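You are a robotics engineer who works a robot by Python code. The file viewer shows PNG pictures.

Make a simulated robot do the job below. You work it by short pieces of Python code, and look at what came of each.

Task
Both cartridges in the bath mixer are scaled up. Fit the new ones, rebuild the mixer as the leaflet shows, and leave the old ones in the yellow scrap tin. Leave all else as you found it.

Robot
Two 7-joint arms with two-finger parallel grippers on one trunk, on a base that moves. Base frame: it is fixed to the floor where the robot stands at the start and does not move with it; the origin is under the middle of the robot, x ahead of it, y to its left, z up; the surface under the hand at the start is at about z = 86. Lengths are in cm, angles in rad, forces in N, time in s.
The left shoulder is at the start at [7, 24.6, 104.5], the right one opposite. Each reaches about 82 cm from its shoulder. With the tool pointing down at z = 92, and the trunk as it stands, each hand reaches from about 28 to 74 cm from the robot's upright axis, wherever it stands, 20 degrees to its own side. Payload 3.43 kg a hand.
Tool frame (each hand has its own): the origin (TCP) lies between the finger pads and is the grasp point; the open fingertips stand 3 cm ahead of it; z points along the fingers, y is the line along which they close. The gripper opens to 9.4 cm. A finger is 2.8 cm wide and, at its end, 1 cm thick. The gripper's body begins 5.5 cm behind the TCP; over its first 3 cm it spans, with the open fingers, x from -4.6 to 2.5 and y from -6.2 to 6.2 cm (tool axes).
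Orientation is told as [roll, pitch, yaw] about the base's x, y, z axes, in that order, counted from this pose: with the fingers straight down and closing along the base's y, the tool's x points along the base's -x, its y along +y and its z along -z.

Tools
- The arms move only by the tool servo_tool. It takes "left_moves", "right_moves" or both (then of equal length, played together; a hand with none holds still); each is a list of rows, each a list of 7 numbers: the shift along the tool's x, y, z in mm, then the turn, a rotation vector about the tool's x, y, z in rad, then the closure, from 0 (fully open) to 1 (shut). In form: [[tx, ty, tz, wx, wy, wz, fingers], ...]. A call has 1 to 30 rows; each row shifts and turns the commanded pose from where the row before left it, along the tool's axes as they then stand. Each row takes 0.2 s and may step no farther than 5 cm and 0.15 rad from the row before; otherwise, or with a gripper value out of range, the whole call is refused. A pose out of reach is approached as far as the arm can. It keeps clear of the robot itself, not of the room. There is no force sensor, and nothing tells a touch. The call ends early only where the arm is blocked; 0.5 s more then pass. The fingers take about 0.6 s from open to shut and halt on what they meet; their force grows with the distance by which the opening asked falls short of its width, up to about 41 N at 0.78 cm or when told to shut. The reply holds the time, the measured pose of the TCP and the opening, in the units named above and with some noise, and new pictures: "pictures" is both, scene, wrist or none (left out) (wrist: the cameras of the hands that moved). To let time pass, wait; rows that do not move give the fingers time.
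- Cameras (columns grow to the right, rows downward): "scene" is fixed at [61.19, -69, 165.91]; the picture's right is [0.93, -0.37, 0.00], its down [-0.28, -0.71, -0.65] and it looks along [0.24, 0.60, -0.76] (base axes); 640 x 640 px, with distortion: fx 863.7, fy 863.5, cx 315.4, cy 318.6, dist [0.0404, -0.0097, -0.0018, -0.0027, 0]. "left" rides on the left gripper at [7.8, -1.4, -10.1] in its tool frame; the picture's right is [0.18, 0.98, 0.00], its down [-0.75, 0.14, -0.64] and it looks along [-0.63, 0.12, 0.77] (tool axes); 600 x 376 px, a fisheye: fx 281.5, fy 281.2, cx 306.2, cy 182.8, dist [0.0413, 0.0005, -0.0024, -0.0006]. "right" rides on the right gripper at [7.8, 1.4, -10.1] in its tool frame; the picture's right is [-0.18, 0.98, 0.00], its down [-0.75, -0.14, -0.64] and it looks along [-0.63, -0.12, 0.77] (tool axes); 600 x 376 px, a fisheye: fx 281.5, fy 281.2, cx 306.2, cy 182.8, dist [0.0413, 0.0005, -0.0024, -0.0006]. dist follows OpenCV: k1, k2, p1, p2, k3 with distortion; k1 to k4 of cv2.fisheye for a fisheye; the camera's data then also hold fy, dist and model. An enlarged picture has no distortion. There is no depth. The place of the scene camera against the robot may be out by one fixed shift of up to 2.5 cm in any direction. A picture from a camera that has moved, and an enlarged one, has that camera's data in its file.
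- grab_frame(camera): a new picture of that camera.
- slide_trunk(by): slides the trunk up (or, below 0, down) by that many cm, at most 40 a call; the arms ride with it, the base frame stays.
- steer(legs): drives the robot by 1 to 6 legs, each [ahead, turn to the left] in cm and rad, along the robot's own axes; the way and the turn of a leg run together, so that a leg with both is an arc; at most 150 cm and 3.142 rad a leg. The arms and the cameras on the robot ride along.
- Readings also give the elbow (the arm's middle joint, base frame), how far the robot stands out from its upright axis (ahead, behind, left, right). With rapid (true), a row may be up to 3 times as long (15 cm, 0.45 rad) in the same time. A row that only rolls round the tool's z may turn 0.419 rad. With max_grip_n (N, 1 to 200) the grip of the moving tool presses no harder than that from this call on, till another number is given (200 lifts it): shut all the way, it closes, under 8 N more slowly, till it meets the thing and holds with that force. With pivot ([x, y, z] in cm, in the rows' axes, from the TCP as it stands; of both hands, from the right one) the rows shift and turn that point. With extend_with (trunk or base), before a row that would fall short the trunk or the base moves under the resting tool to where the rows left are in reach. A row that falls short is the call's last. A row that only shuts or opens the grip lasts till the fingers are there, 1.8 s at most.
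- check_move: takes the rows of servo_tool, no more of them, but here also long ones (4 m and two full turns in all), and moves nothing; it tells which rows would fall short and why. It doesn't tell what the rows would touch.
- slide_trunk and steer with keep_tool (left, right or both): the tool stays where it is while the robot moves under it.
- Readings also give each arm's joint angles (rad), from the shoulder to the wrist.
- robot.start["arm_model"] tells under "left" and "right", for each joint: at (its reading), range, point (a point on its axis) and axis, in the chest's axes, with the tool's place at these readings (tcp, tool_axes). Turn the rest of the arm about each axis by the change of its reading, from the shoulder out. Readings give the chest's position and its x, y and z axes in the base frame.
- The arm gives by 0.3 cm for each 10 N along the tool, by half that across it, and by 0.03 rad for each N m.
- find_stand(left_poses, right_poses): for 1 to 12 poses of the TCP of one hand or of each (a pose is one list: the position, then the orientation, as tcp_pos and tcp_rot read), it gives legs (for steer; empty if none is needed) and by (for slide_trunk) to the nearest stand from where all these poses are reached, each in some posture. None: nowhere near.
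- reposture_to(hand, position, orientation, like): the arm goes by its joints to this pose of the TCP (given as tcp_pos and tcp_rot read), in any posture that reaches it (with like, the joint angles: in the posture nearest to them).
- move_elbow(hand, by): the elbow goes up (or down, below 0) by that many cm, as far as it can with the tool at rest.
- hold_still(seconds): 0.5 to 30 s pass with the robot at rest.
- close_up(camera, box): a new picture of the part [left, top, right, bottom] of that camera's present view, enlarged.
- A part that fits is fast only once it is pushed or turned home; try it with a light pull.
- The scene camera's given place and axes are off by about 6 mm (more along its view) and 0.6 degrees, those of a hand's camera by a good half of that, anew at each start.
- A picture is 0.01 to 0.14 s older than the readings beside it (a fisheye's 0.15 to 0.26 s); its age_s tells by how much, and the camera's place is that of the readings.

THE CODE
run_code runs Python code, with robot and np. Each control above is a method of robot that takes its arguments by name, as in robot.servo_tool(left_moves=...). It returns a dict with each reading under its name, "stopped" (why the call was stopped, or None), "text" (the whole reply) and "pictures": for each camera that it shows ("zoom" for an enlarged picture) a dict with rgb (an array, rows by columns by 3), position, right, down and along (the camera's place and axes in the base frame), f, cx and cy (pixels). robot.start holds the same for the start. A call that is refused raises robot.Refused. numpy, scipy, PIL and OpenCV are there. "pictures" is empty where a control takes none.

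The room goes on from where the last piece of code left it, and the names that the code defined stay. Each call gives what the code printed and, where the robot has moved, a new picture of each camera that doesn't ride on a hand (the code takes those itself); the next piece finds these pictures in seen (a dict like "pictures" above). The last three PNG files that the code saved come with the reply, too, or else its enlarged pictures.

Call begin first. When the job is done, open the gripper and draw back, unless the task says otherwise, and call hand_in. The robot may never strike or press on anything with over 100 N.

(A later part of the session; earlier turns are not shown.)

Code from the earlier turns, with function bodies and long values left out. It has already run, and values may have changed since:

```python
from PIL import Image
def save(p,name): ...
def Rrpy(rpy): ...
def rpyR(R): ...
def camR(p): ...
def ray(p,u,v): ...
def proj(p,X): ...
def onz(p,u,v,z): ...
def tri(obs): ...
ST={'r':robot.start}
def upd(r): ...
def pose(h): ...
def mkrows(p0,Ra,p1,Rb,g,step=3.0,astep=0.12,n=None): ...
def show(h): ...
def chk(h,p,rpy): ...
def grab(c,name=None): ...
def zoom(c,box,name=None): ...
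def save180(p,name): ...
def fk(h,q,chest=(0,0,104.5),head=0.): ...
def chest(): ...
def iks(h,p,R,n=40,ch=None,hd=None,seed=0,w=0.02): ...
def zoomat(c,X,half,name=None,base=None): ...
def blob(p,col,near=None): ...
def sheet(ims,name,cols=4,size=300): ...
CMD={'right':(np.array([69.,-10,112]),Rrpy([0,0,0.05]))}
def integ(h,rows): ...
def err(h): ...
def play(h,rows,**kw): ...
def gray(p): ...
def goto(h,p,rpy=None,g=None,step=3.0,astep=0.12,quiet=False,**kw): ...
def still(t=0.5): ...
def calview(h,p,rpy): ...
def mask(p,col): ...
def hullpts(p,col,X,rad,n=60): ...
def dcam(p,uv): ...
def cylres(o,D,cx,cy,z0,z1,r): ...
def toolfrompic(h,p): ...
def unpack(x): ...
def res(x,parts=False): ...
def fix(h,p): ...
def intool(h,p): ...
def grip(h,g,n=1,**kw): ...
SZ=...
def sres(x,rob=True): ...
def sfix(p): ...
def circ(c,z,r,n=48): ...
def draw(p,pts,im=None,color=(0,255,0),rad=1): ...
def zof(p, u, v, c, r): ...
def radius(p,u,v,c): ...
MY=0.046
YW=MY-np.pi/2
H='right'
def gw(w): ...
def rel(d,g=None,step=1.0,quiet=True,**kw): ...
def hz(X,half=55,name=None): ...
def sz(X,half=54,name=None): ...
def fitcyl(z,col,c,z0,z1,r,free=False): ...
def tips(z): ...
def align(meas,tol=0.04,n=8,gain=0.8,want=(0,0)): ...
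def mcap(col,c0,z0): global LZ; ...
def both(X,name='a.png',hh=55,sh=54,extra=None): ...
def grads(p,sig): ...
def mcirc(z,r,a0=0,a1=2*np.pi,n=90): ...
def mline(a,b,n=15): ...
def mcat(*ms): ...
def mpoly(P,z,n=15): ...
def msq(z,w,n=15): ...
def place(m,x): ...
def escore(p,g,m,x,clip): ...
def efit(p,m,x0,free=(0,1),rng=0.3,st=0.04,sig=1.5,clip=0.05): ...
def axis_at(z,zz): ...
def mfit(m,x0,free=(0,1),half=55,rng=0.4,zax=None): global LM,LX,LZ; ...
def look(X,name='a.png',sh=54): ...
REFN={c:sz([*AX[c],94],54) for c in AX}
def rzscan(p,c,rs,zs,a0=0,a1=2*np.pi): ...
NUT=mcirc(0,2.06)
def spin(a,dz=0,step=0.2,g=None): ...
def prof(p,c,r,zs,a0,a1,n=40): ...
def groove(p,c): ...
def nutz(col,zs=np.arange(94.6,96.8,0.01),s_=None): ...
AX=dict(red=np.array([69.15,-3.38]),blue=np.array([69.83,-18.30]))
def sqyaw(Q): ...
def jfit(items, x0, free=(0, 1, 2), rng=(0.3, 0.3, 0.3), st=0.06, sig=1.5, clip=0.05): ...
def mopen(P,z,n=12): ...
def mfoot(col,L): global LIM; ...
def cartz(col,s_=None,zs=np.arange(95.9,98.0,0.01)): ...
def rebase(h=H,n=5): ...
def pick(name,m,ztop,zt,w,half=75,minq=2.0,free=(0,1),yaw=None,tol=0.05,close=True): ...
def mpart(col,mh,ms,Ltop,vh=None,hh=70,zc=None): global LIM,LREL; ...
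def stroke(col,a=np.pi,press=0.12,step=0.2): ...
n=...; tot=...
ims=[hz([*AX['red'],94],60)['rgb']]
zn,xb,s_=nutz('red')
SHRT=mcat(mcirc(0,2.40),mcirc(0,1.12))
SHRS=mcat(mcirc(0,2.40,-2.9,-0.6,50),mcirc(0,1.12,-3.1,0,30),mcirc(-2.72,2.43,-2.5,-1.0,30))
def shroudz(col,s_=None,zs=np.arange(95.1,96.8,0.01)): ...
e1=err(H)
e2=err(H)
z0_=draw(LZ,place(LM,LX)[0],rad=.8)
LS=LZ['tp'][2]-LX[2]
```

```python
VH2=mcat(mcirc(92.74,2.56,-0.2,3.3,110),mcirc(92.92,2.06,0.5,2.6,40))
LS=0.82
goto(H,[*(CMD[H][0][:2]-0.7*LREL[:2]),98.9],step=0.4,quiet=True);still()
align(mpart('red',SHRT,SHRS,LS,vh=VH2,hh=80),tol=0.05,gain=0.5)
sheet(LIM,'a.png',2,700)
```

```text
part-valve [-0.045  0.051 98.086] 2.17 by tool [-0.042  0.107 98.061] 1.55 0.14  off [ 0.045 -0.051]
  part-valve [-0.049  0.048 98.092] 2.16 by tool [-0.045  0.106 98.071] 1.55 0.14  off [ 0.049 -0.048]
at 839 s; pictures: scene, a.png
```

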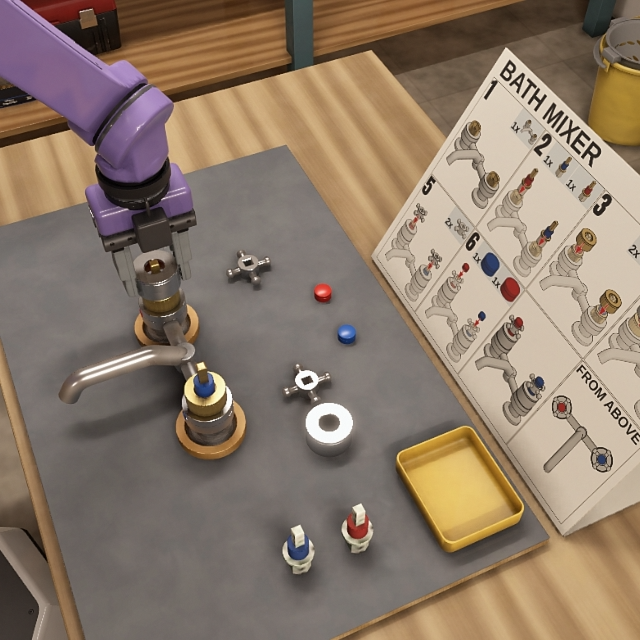

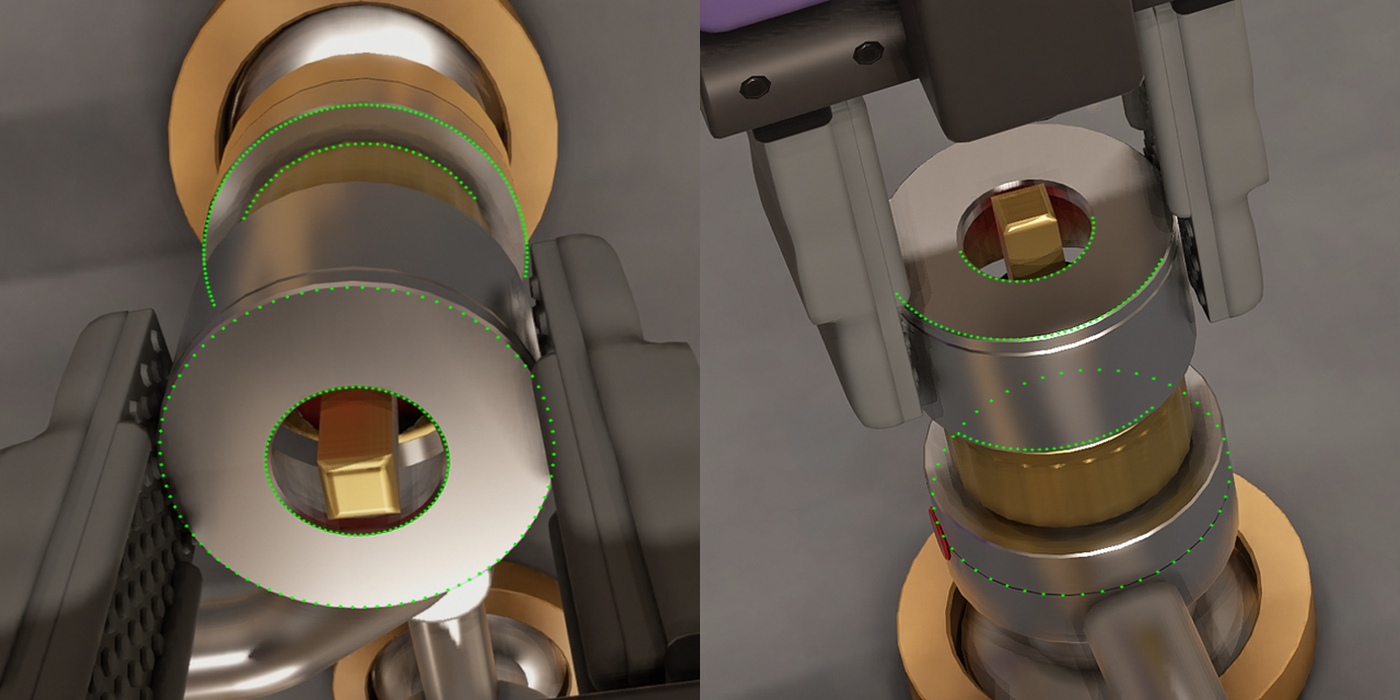

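```python
def lower(zs,lim=0.42,step=0.1):
    for zt in zs:
        goto(H,[*CMD[H][0][:2],zt],step=step,quiet=True);still();e=err(H);print(zt,pose(H)[0],e)
        if e[2]>lim: print('held up');return False
    return True
rel([0.02,-0.04,0]);lower([98.2,97.6,97.0,96.5,96.1,95.85])
s_=shroudz('red');sheet([SZ['red']['rgb'],s_['rgb'],hz([*AX['red'],94],75)['rgb']],'a.png',3,600)
```

```text
98.2 [69.14 -3.31 98.42] [-0.038 -0.014  0.22   0.003  0.    -0.002]
97.6 [69.19 -3.25 97.77] [ 0.012  0.046  0.17   0.003  0.002 -0.002]
97.0 [69.15 -3.34 97.11] [-0.028 -0.044  0.11   0.001  0.002 -0.002]
96.5 [69.1  -3.23 96.48] [-0.078  0.066 -0.02   0.001  0.002 -0.002]
96.1 [69.34 -3.3  96.44] [ 0.162 -0.004  0.34   0.003  0.    -0.002]
95.85 [69.33 -3.3  96.44] [ 0.152 -0.004  0.59   0.003  0.    -0.002]
held up
  body [69.192 -3.429] 0.137 shroud top 95.5 1.69
at 850 s; pictures: scene, a.png
```

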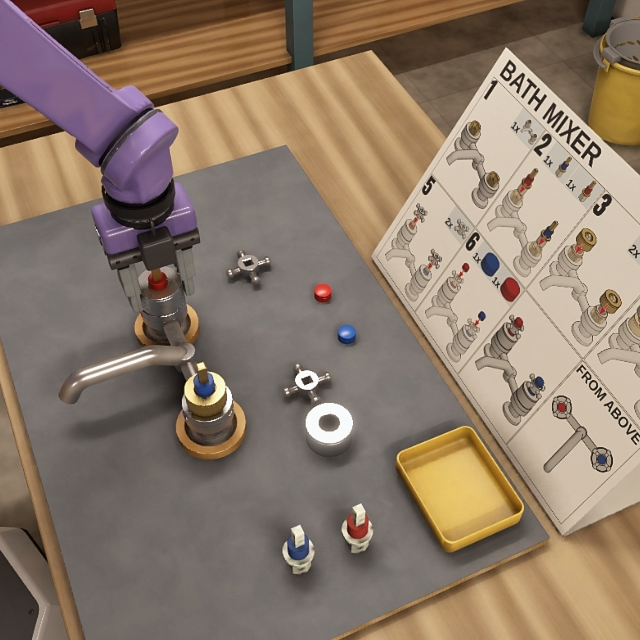

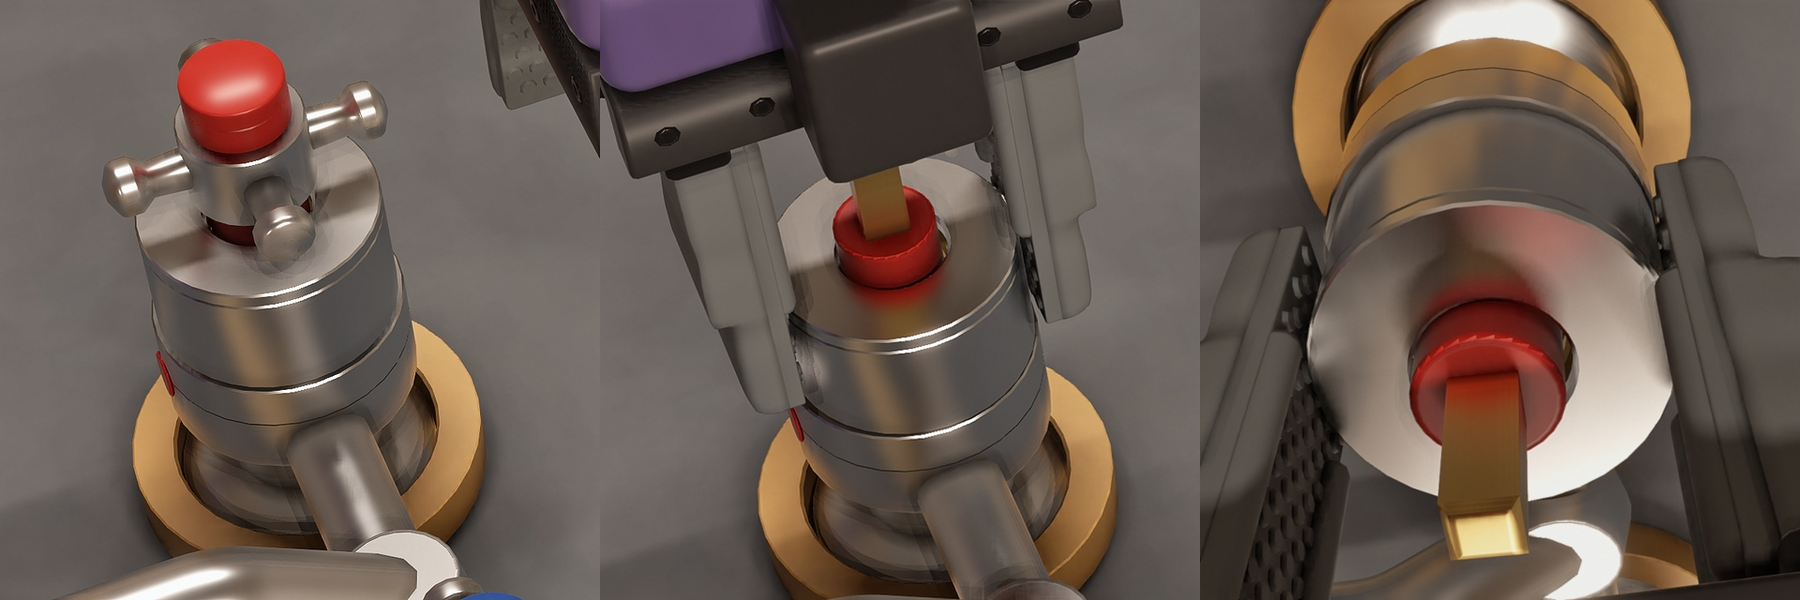

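```python
rel([-0.1,0,0.4],step=0.2);grip(H,gw(5.5));grip(H,gw(6.6));rel([0,0,8],step=1.0);still();s0=shroudz('red')
pick('blue_shroud',SHRT,89.95,90.8,6.6,free=(0,1,2));z0_=draw(LZ,place(LM,LX)[0],rad=.8)
LS=LZ['tp'][2]-LX[2];print('tcp above shroud top',LS)
rel([0,0,2],step=0.5);goto(H,[*CMD[H][0][:2],104.5],quiet=True);goto(H,[*AX['blue'],104.5],quiet=True);goto(H,[*AX['blue'],103.3],quiet=True);still()
print(mpart('blue',SHRT,SHRS,LS,vh=VH2,hh=80)())
assert np.abs(LREL[:2]).max()<0.35
goto(H,[*(CMD[H][0][:2]-0.7*LREL[:2]),98.9],step=0.4,quiet=True);still()
align(mpart('blue',SHRT,SHRS,LS,vh=VH2,hh=80),tol=0.05,gain=0.5)
sheet([s0['rgb'],z0_]+LIM,'a.png',2,600)
```

```text
body [69.193 -3.429] 0.138 shroud top 95.4 2.25
hover fit [ 81.266 -23.859  90.091   0.046] 2.35
  fit [ 81.146 -23.817  90.067   0.046] 3.07 tcp [ 81.314 -23.886  90.855]  off [-0.168  0.065]
  fit [ 81.157 -23.741  89.887   0.046] 3.07 tcp [ 81.24  -23.776  90.757]  off [-0.083  0.031]
  fit [ 81.156 -23.722  90.035   0.046] 3.1 tcp [ 81.159 -23.717  90.785]  off [-0.003 -0.011]
width 4.88
tcp above shroud top 0.7502574996775735
  part-valve [  0.011  -0.172 102.637] 2.17 by tool [  0.012  -0.127 102.696] 1.63 0.14[-0.011  0.172]
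  part-valve [ 0.028  0.149 98.164] 2.37 by tool [ 0.036  0.208 98.224] 1.56 0.14  off [-0.028 -0.149]
  part-valve [ 0.019  0.075 98.118] 2.25 by tool [ 0.033  0.154 98.209] 1.66 0.14  off [-0.019 -0.075]
  part-valve [-0.013 -0.016 98.075] 2.23 by tool [ 0.013  0.053 98.156] 1.68 0.14  off [0.013 0.016]
at 877 s; pictures: scene, a.png
```

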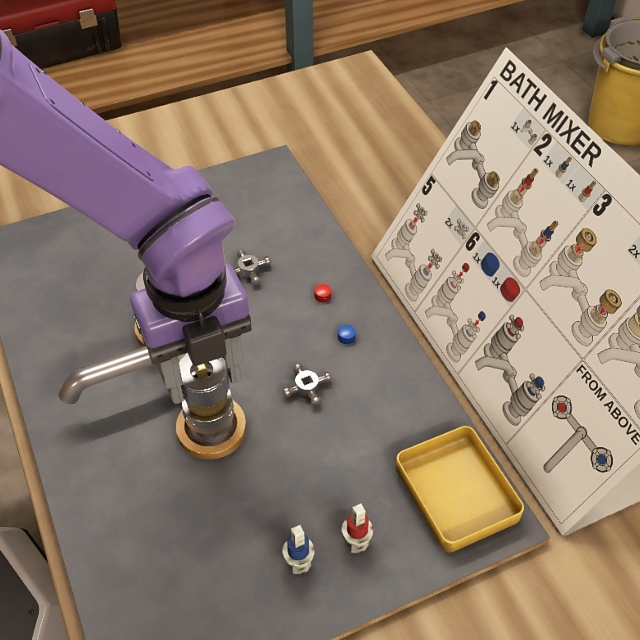

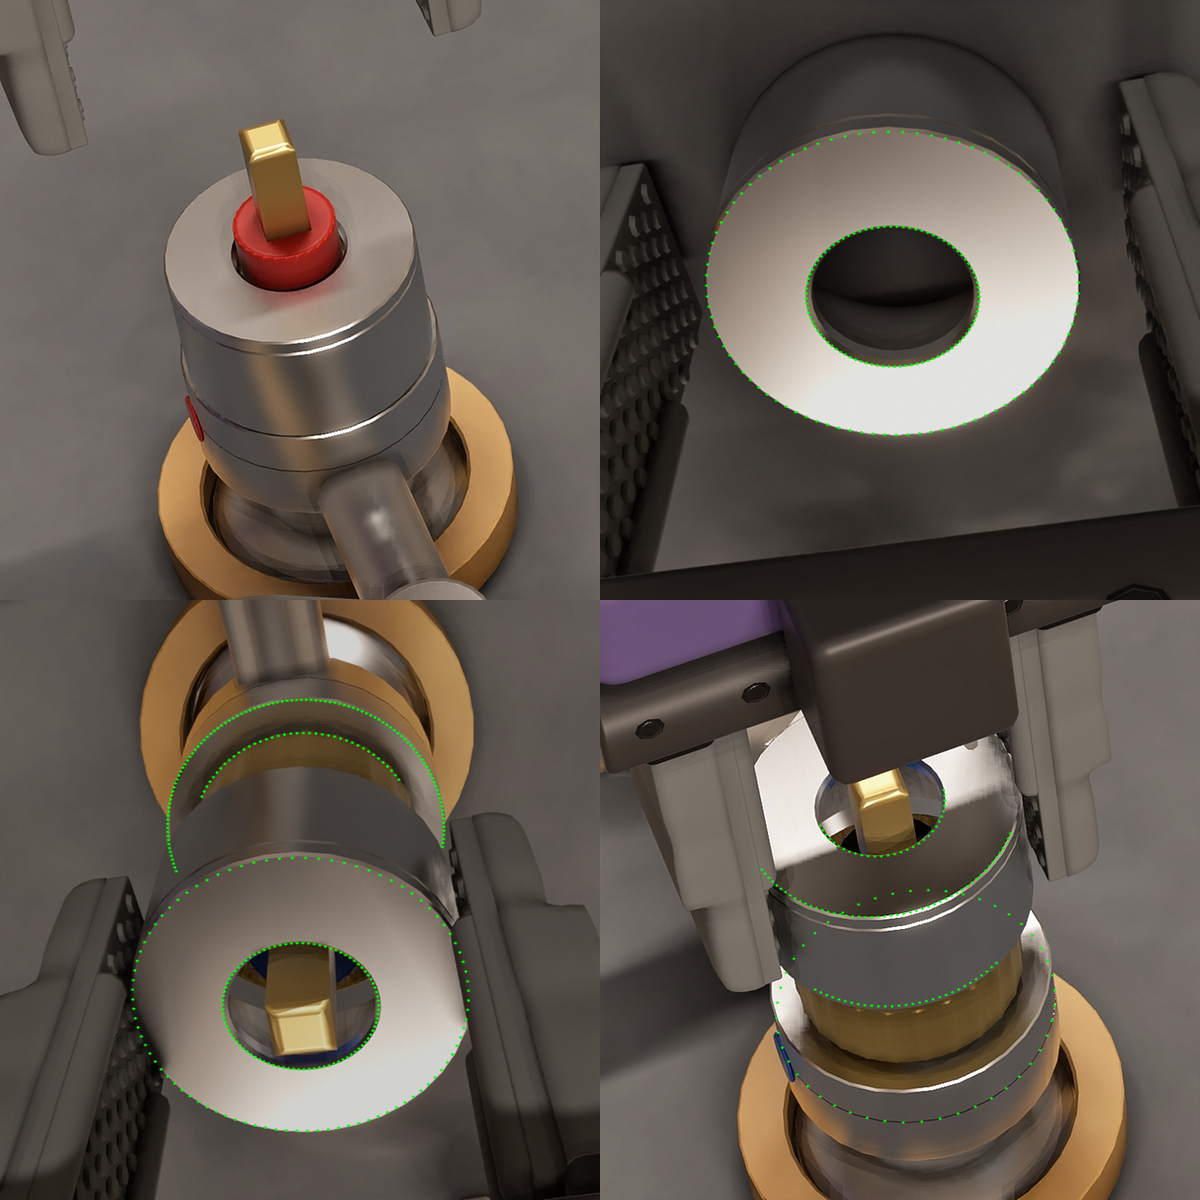

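```python
lower([98.2,97.6,97.0,96.5,96.1,95.85,95.7],lim=0.45)
s_=shroudz('blue');sheet([SZ['blue']['rgb'],s_['rgb'],hz([*AX['blue'],94],75)['rgb']],'a.png',3,600)
```

```text
98.2 [ 69.97 -18.25  98.18] [ 0.171  0.041 -0.02   0.003  0.002 -0.002]
97.6 [ 69.73 -18.29  97.72] [-0.069  0.001  0.12   0.003  0.002 -0.002]
97.0 [ 69.88 -18.34  97.06] [ 0.081 -0.049  0.06   0.003  0.002 -0.002]
96.5 [ 69.81 -18.21  96.43] [ 0.011  0.081 -0.07   0.003  0.002 -0.002]
96.1 [ 69.79 -18.2   96.35] [-0.009  0.091  0.25   0.003  0.002 -0.002]
95.85 [ 69.78 -18.2   96.35] [-0.019  0.091  0.5    0.003  0.    -0.002]
held up
  body [ 69.835 -18.331] 0.141 shroud top 95.63 2.17
at 888 s; pictures: scene, a.png
```

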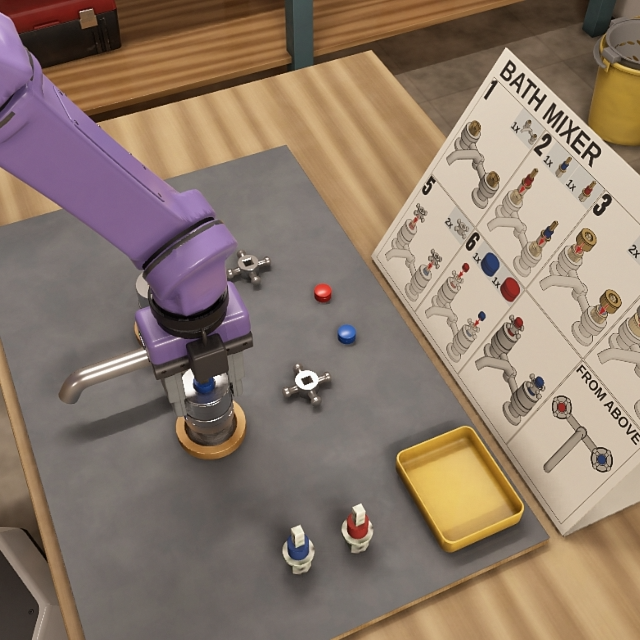

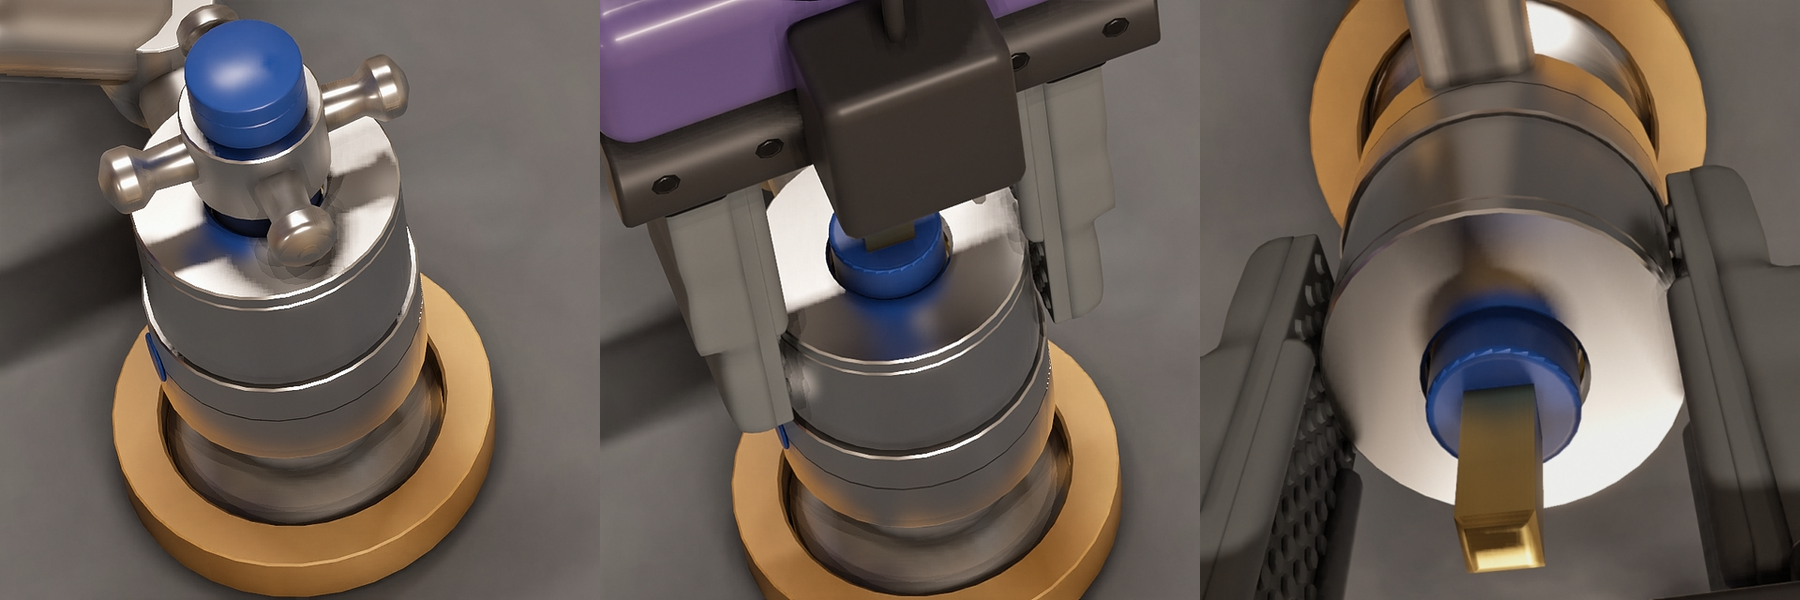

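```python
rel([0,0,0.4],step=0.2);grip(H,gw(5.5));grip(H,gw(6.6));rel([0,0,7],step=1.0);still();s0=shroudz('blue')
STEM=mcat(mcirc(0,0.99),msq(2.29,0.89))
STEMPOS={};ims=[]
for col in ('red','blue'):
    goto(H,[*AX[col],103],quiet=True);still()
    z=hz([*AX[col],97.5],42);s_=sz([*AX[col],97.2],36)
    for p in (z,s_):
        x1,q=efit(p,STEM,[*AX[col],96.33,MY],free=(0,1,3));print(col,x1,q);ims.append(draw(p,place(STEM,x1)[0],rad=0.8))
    STEMPOS[col]=x1
sheet(ims,'a.png',2,640)
HAND=mcat(mcirc(0,1.255),msq(0,1.13))
pick('blue_handle',HAND,88.85,90.4,7.4,half=55,free=(0,1,2,3),close=False,minq=1.8)
print(rpyR(LZ['tR']),'yaw diff',LX[3]-np.pi/2-rpyR(LZ['tR'])[2],'tcp above hub top',LZ['tp'][2]-LX[2])
Image.fromarray(draw(LZ,place(LM,LX)[0],rad=.8)).save('b.png')
```

```text
body [ 69.835 -18.33 ] 0.141 shroud top 95.55 2.83
red [69.202 -3.44  96.33  -0.007] 1.76
red [69.182 -3.414 96.33   0.003] 1.92
blue [ 69.831 -18.286  96.33   -0.009] 1.87
blue [ 69.825 -18.312  96.33   -0.   ] 2.01
hover fit [ 81.187 -17.011  89.093   0.049] 2.14
  fit [ 81.182 -17.187  88.897   0.044] 2.85 tcp [ 81.286 -16.924  90.473]  off [-0.102 -0.263]
  fit [ 81.171 -17.169  88.877   0.043] 2.87 tcp [ 81.258 -16.988  90.445]  off [-0.085 -0.184]
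  fit [ 81.172 -17.237  88.927   0.044] 2.79 tcp [ 81.22  -17.199  90.47 ]  off [-0.046 -0.038]
[-0.001  0.    -1.526] yaw diff -0.0007706026299718616 tcp above hub top 1.5424706569305897
at 906 s; pictures: scene, a.png, b.png
```

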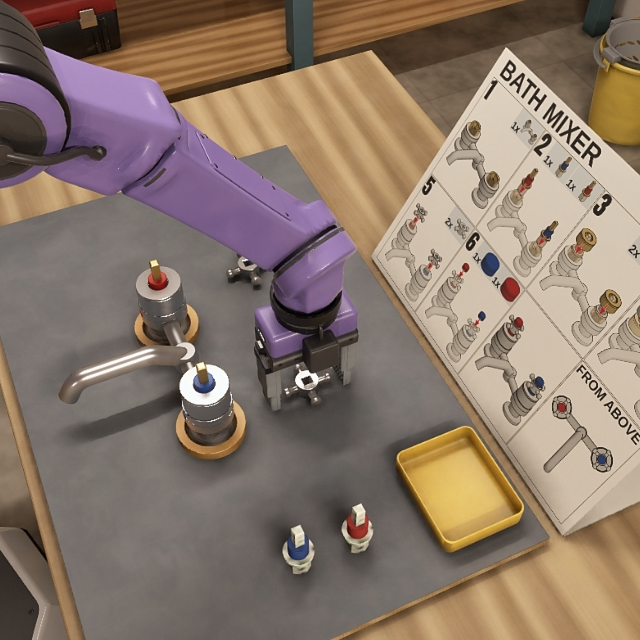

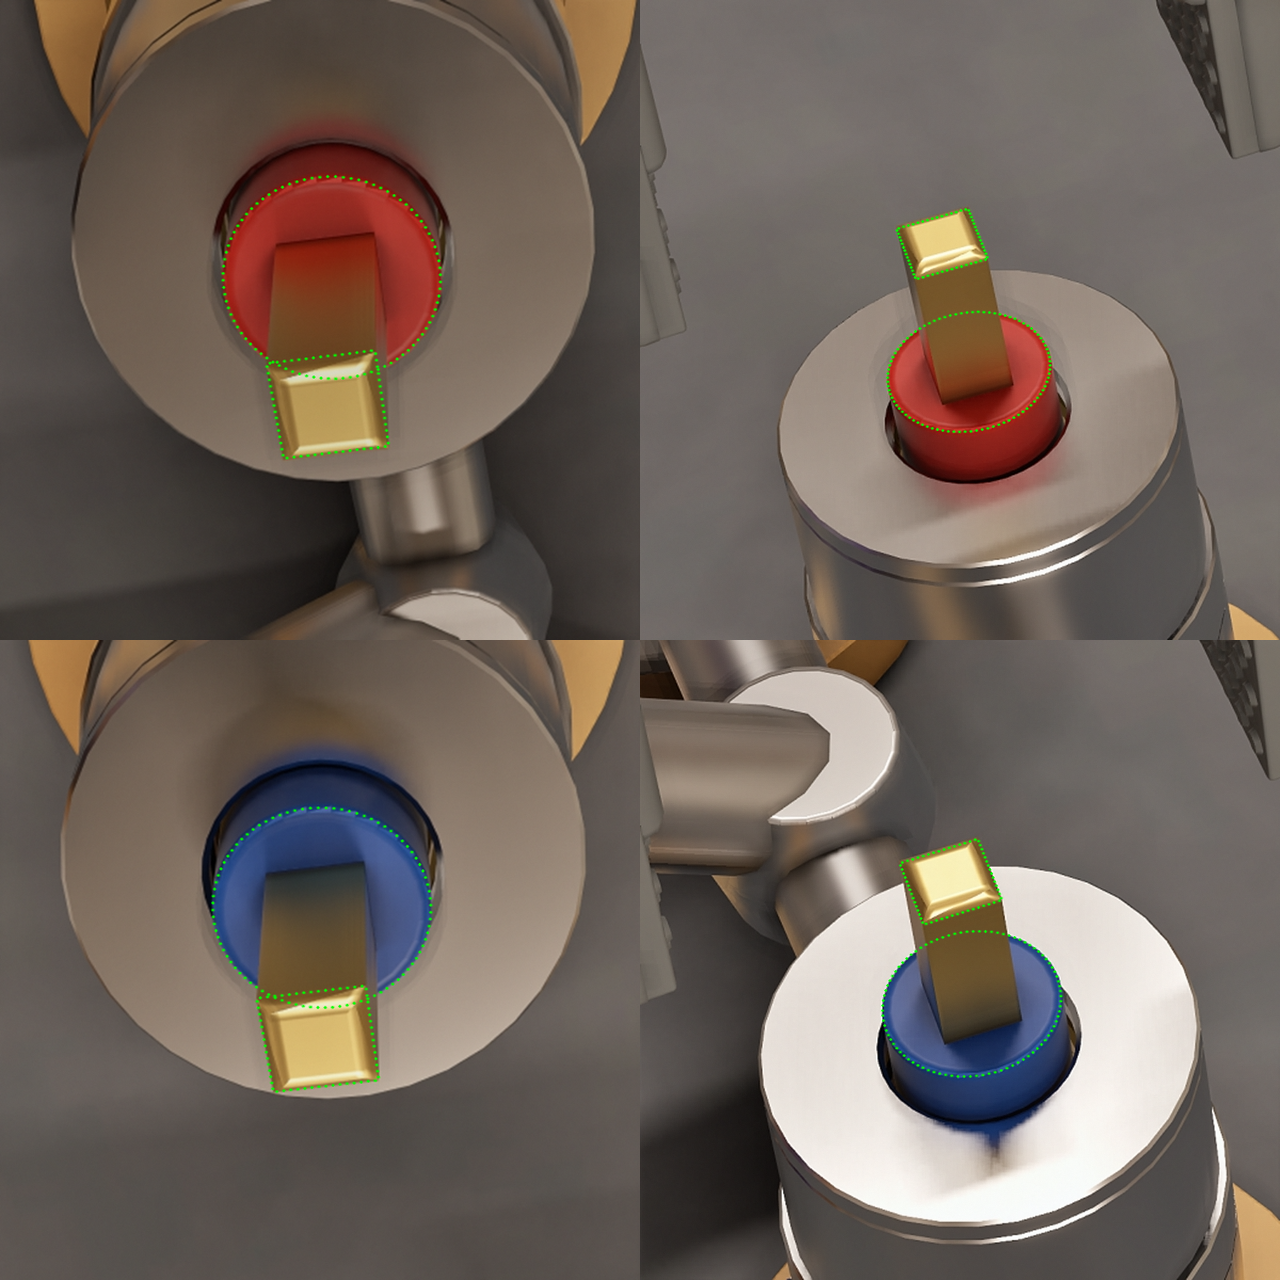

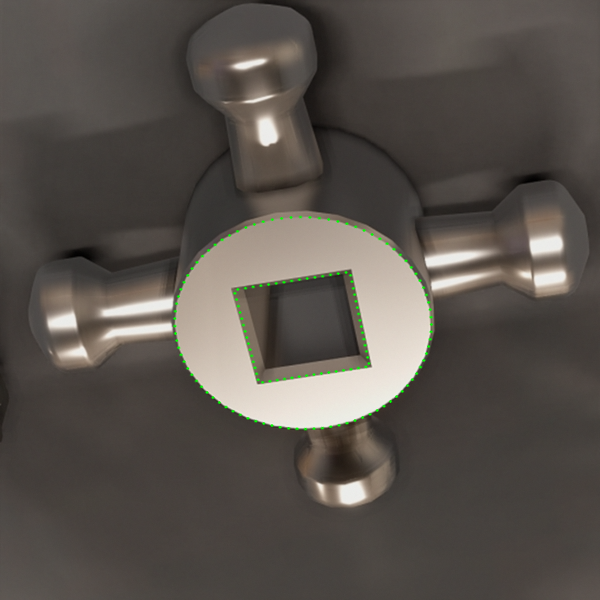

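```python
SHH=mcat(mcirc(95.55,2.40,-0.3,3.4,110))
def shoff(z,col):
    x1,q=efit(z,STEM,[*AX[col],96.33,0.0]);x2,q2=efit(z,SHH,[*AX[col],0,0]);print('stem-shroud',x1[:2]-x2[:2],q,q2);return x1[:2]-x2[:2]
SOFF={'blue':shoff(z,'blue')}
HANDS=mcat(mcirc(0,1.255),msq(0,1.13))
def mtop(col,mh,ms,Ltop,yaw0=0.,free=(0,1,2,3),hh=62):
    def f():
        global LIM,LREL
        zt=pose(H)[0][2]-Ltop
        z=hz([*AX[col],(zt+95)/2],hh);s_=sz([*AX[col],(zt+96)/2],42)
        oh,q1=efit(z,SHH,[*AX[col],0,0]);oh2=oh+np.r_[SOFF[col],0,0];os_=np.r_[STEMPOS[col][:2],0,0]
        g=np.r_[axis_at(z,zt)-oh2[:2],z['tp'][2]-Ltop,yaw0]
        x,q=jfit([(z,mh,oh2),(s_,ms,os_)],g,free=free,rng=(0.12,0.18,0.24));LREL=x
        LIM=[draw(z,np.r_[place(SHH,oh)[0],place(mh,oh2+x)[0]],rad=.8),draw(s_,np.r_[place(STEM,STEMPOS[col])[0],place(ms,os_+x)[0]],rad=.8)]
        print('  part-stem',x,q,'by tool',g[:3],q1,end='');return -x[:2]
    return f
print(grip(H,1.0));still();print(mfit(HAND,[*LX[:2],88.9,LX[3]],free=(0,1,2,3))());LH=LZ['tp'][2]-LX[2];print(LH)
rel([0,0,2],step=0.5);goto(H,[*CMD[H][0][:2],104],quiet=True);goto(H,[*AX['blue'],104],[0,0,-np.pi/2-0.002],quiet=True);goto(H,[*AX['blue'],102.5],step=0.5,quiet=True);still()
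print(mtop('blue',HAND,HANDS,LH)());sheet(LIM,'a.png',2,700)
```

```text
stem-shroud [-0.035 -0.036] 1.87 1.1
5.71
  fit [ 81.172 -17.227  88.935   0.044] 2.83 tcp [ 81.186 -17.18   90.451][-0.011 -0.048]
1.5159818051608767
  part-stem [ -0.082   0.127 100.932  -0.007] 2.48 by tool [ -0.098   0.047 100.779] 1.91[ 0.082 -0.127]
at 913 s; pictures: scene, a.png
```

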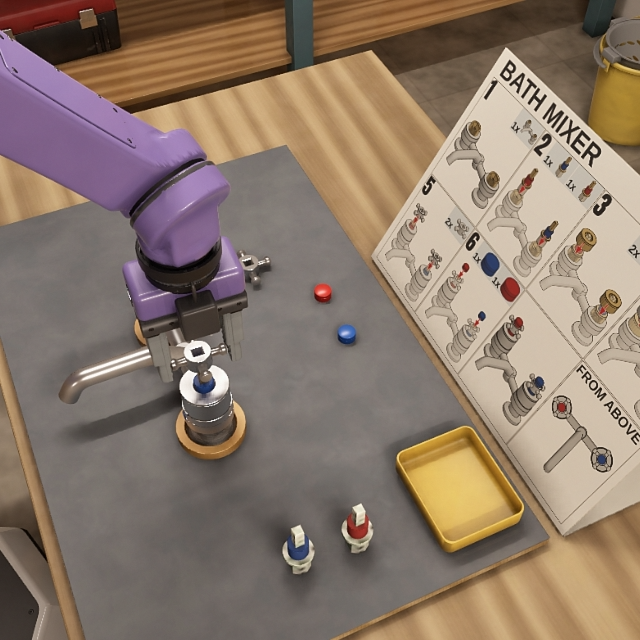

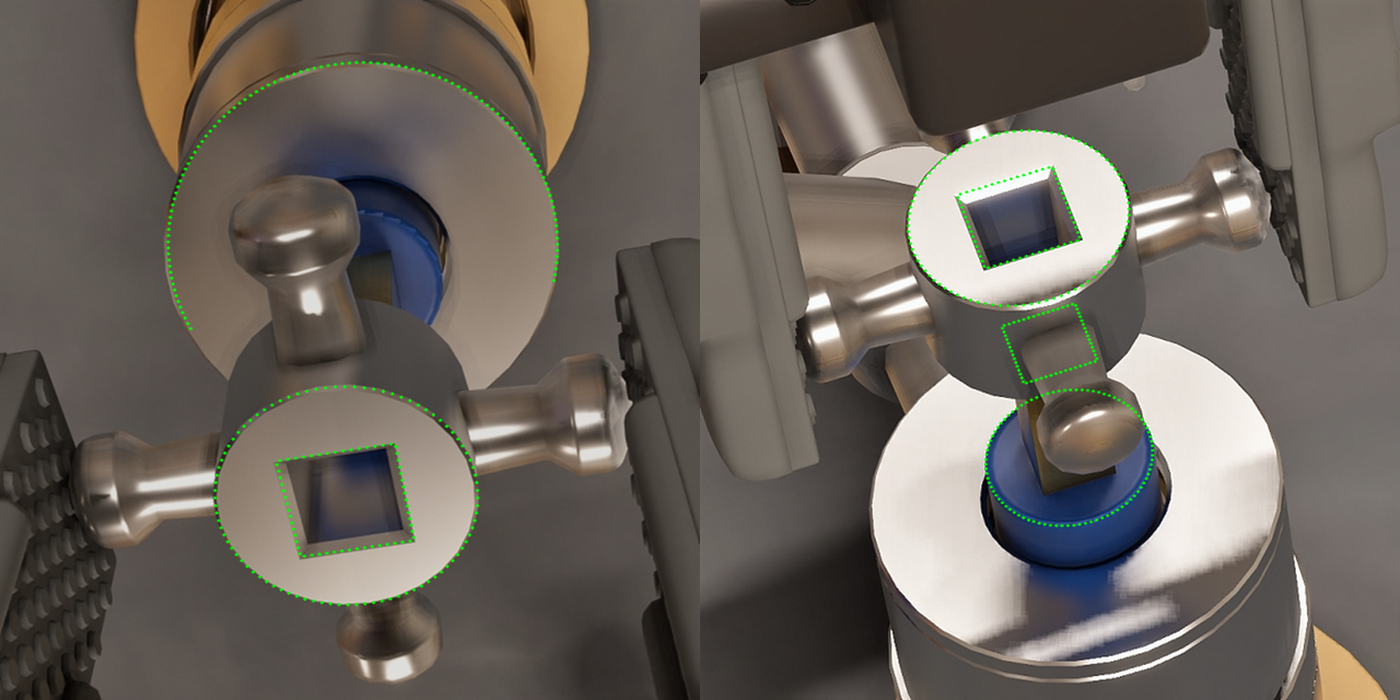

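```python
rel([0.05,-0.08,-0.25],step=0.15);still()
align(mtop('blue',HAND,HANDS,LH),tol=0.045,gain=0.5,n=10)
lower([101.7,101.3],lim=0.42)
print(mtop('blue',HAND,HANDS,LH)());sheet(LIM,'a.png',2,700)
```

```text
part-stem [  0.013  -0.021 100.736  -0.003] 2.45 by tool [  0.027  -0.058 100.642] 1.84  off [-0.013  0.021]
101.7 [ 69.77 -18.34 101.83] [-0.11   0.04   0.13   0.005 -0.001  0.005]
101.3 [ 69.91 -18.33 101.36] [0.03  0.05  0.06  0.005 0.    0.005]
  part-stem [ 0.022 -0.062 99.89   0.005] 2.53 by tool [ 0.042  0.023 99.947] 1.57[-0.022  0.062]
at 918 s; pictures: scene, a.png
```

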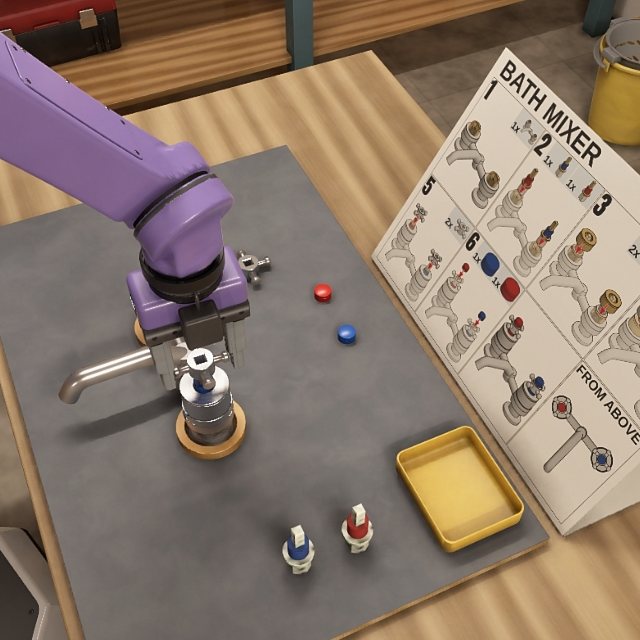

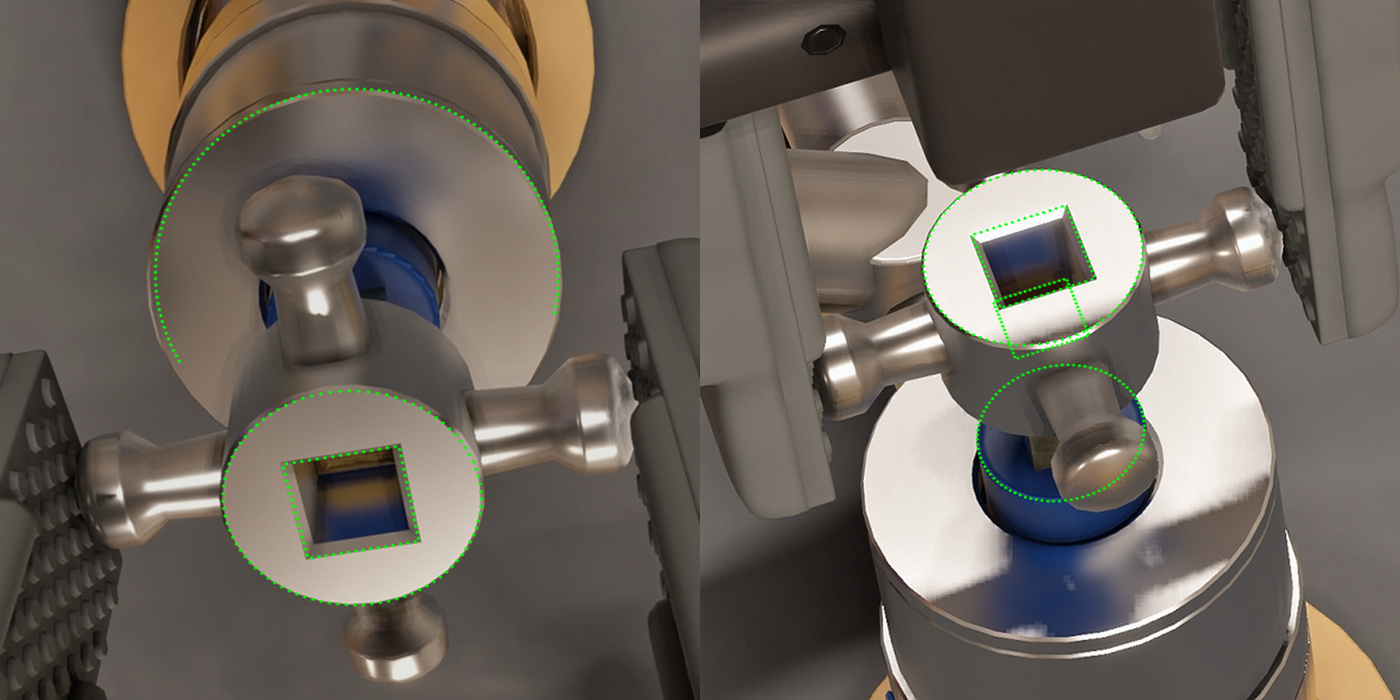

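```python
def hubz(col,s_=None,zs=np.arange(97.8,99.5,0.01)):
    s_=sz([*AX[col],94.5],58) if s_ is None else s_
    x1,q=efit(s_,mcirc(0,1.26),[*STEMPOS[col][:2],98.13,0]);print('  hub top at z=98.13 fits at',x1[:2]-STEMPOS[col][:2],q);return s_
lower([100.6,100.0,99.6,99.3,99.1,98.95],lim=0.5)
print(mtop('blue',HAND,HANDS,LH)());im=LIM
rel([0,0,0.45],step=0.2);grip(H,gw(6.4));grip(H,gw(7.4));rel([0,0,4.5],step=1.0);still();s_=hubz('blue')
sheet(im+[s_['rgb']],'a.png',3,600)
```

```text
100.6 [ 69.95 -18.29 100.47] [ 0.07   0.09  -0.13   0.004  0.     0.005]
100.0 [ 69.82 -18.42 100.04] [-0.06  -0.04   0.04   0.004  0.     0.005]
99.6 [ 69.86 -18.36  99.74] [-0.02   0.02   0.14   0.004  0.002  0.005]
99.3 [ 69.84 -18.27  99.61] [-0.04   0.11   0.31   0.004 -0.001  0.005]
99.1 [ 69.84 -18.27  99.61] [-0.04   0.11   0.51   0.002 -0.001  0.005]
held up
  part-stem [ 0.064 -0.001 98.082 -0.   ] 2.35 by tool [ 0.082  0.015 98.045] 1.92[-0.064  0.001]
  hub top at z=98.13 fits at [ 0.053 -0.042] 2.98
at 931 s; pictures: scene, a.png
```

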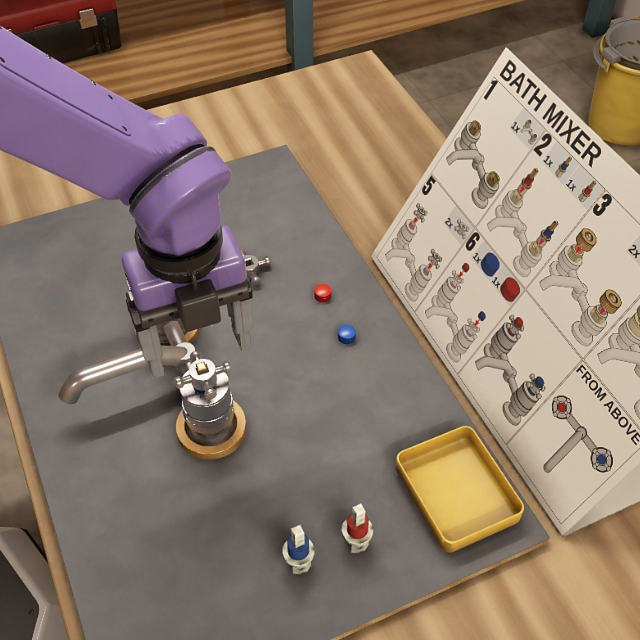

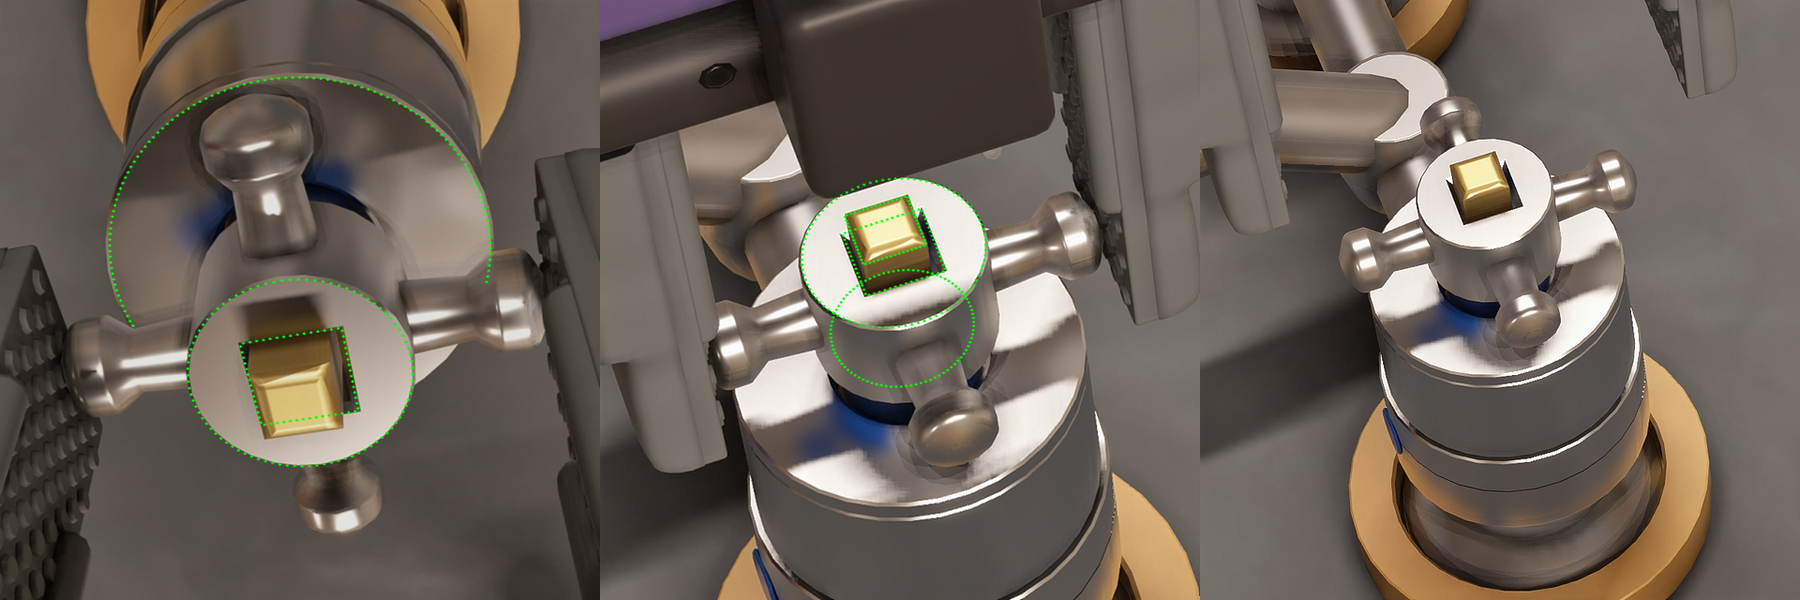

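```python
goto(H,[*AX['red'],104],[0,0,YW],quiet=True);still();z=hz([*AX['red'],96],62);SOFF['red']=shoff(z,'red')
s_=sz([*AX['red'],97.2],36);STEMPOS['red'],q=efit(s_,STEM,[*AX['red'],96.33,0],free=(0,1,3));print(STEMPOS['red'],q)
pick('red_handle',HAND,88.85,90.4,7.4,half=55,free=(0,1,2,3),close=True,minq=1.8)
print(mfit(HAND,[*LX[:2],88.9,LX[3]],free=(0,1,2,3))());LH=LZ['tp'][2]-LX[2];dy=LX[3]-np.pi/2-rpyR(LZ['tR'])[2];print(LH,dy);z0_=draw(LZ,place(LM,LX)[0],rad=.8)
rel([0,0,2],step=0.5);goto(H,[*CMD[H][0][:2],104],quiet=True);goto(H,[*AX['red'],104],[0,0,-np.pi/2-0.002-dy],quiet=True);goto(H,[*AX['red'],102.35],step=0.5,quiet=True);still()
align(mtop('red',HAND,HANDS,LH),tol=0.045,gain=0.5,n=10);sheet([z0_]+LIM,'a.png',3,600)
```

```text
stem-shroud [0.02  0.084] 1.75 1.51
[69.183 -3.416 96.33   0.004] 1.92
hover fit [80.87   2.152 89.119  0.019] 1.9
  fit [81.057  1.943 88.781  0.047] 2.54 tcp [81.102  2.14  90.293]  off [-0.046 -0.202]
  fit [81.029  1.914 88.84   0.047] 2.55 tcp [80.999  2.158 90.238]  off [ 0.027 -0.249]
  fit [80.966  1.944 88.925  0.049] 2.54 tcp [80.895  2.059 90.387]  off [ 0.068 -0.12 ]
  fit [80.986  1.966 88.898  0.045] 2.46 tcp [80.989  1.956 90.351]  off [-0.004  0.004]
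width 5.69
  fit [81.012  1.975 88.907  0.049] 2.49 tcp [81.021  1.963 90.364][-0.009  0.007]
1.4564133357240507 0.0054440852796586725
  part-stem [  0.007  -0.031 100.901  -0.001] 2.01 by tool [ -0.029  -0.167 100.74 ] 1.78  off [-0.007  0.031]
at 950 s; pictures: scene, a.png
```

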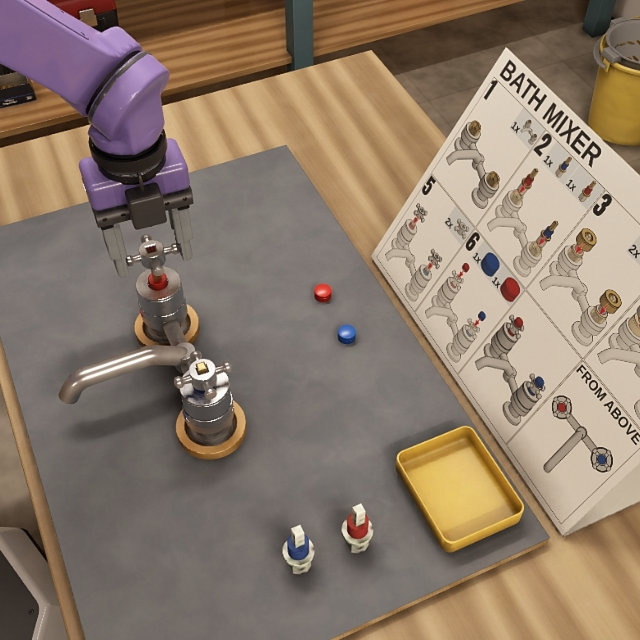

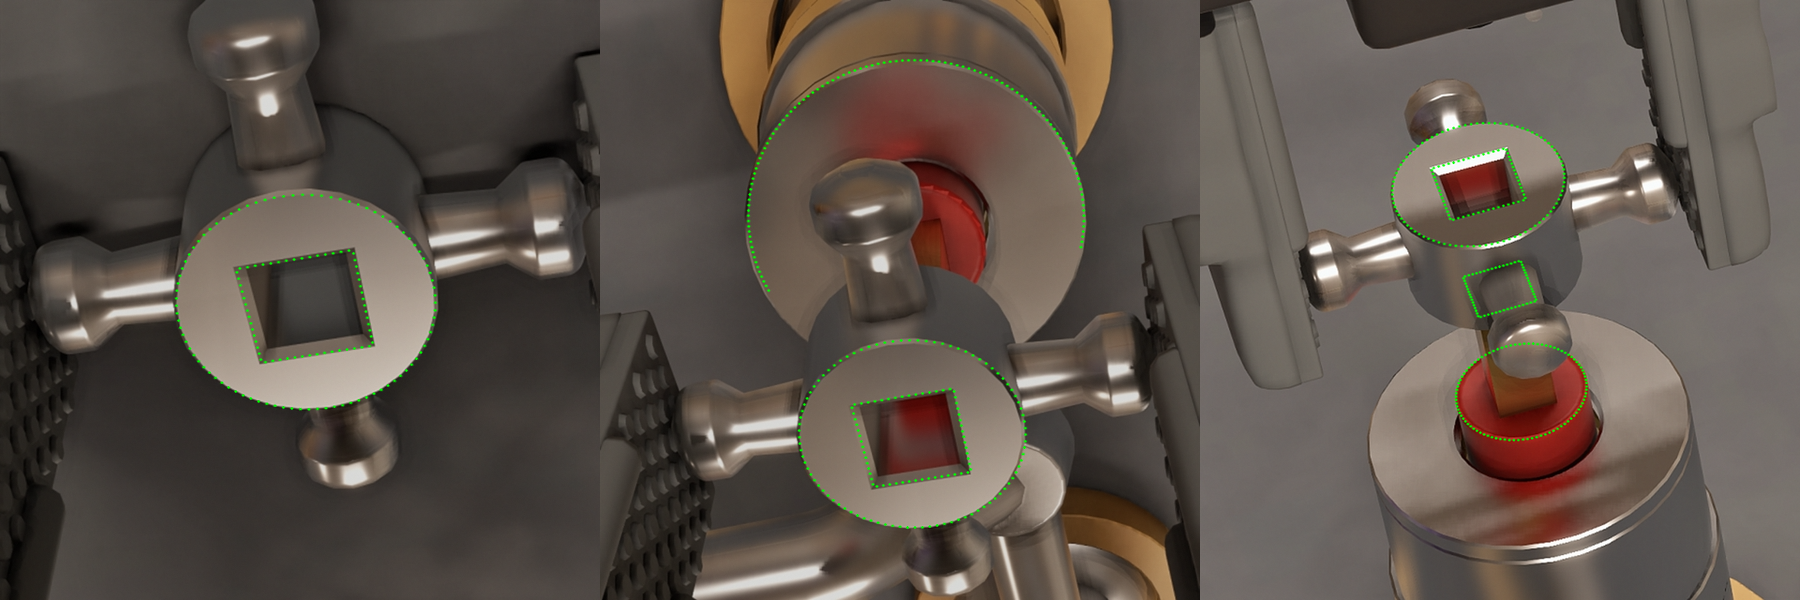

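```python
rel([0,0.03,0]);lower([102.0,101.7,101.3],lim=0.42)
print(mtop('red',HAND,HANDS,LH)());sheet(LIM,'a.png',2,700)
```

```text
102.0 [ 69.21  -3.24 101.88] [ 0.06   0.11  -0.12   0.001  0.002  0.002]
101.7 [ 69.21  -3.35 101.53] [ 0.06  -0.    -0.17   0.003  0.002  0.003]
101.3 [ 69.19  -3.44 101.16] [ 0.04  -0.09  -0.14   0.003  0.002  0.003]
  part-stem [ 0.036 -0.025 99.81  -0.002] 2.1 by tool [ 0.021 -0.085 99.72 ] 1.64[-0.036  0.025]
at 955 s; pictures: scene, a.png
```

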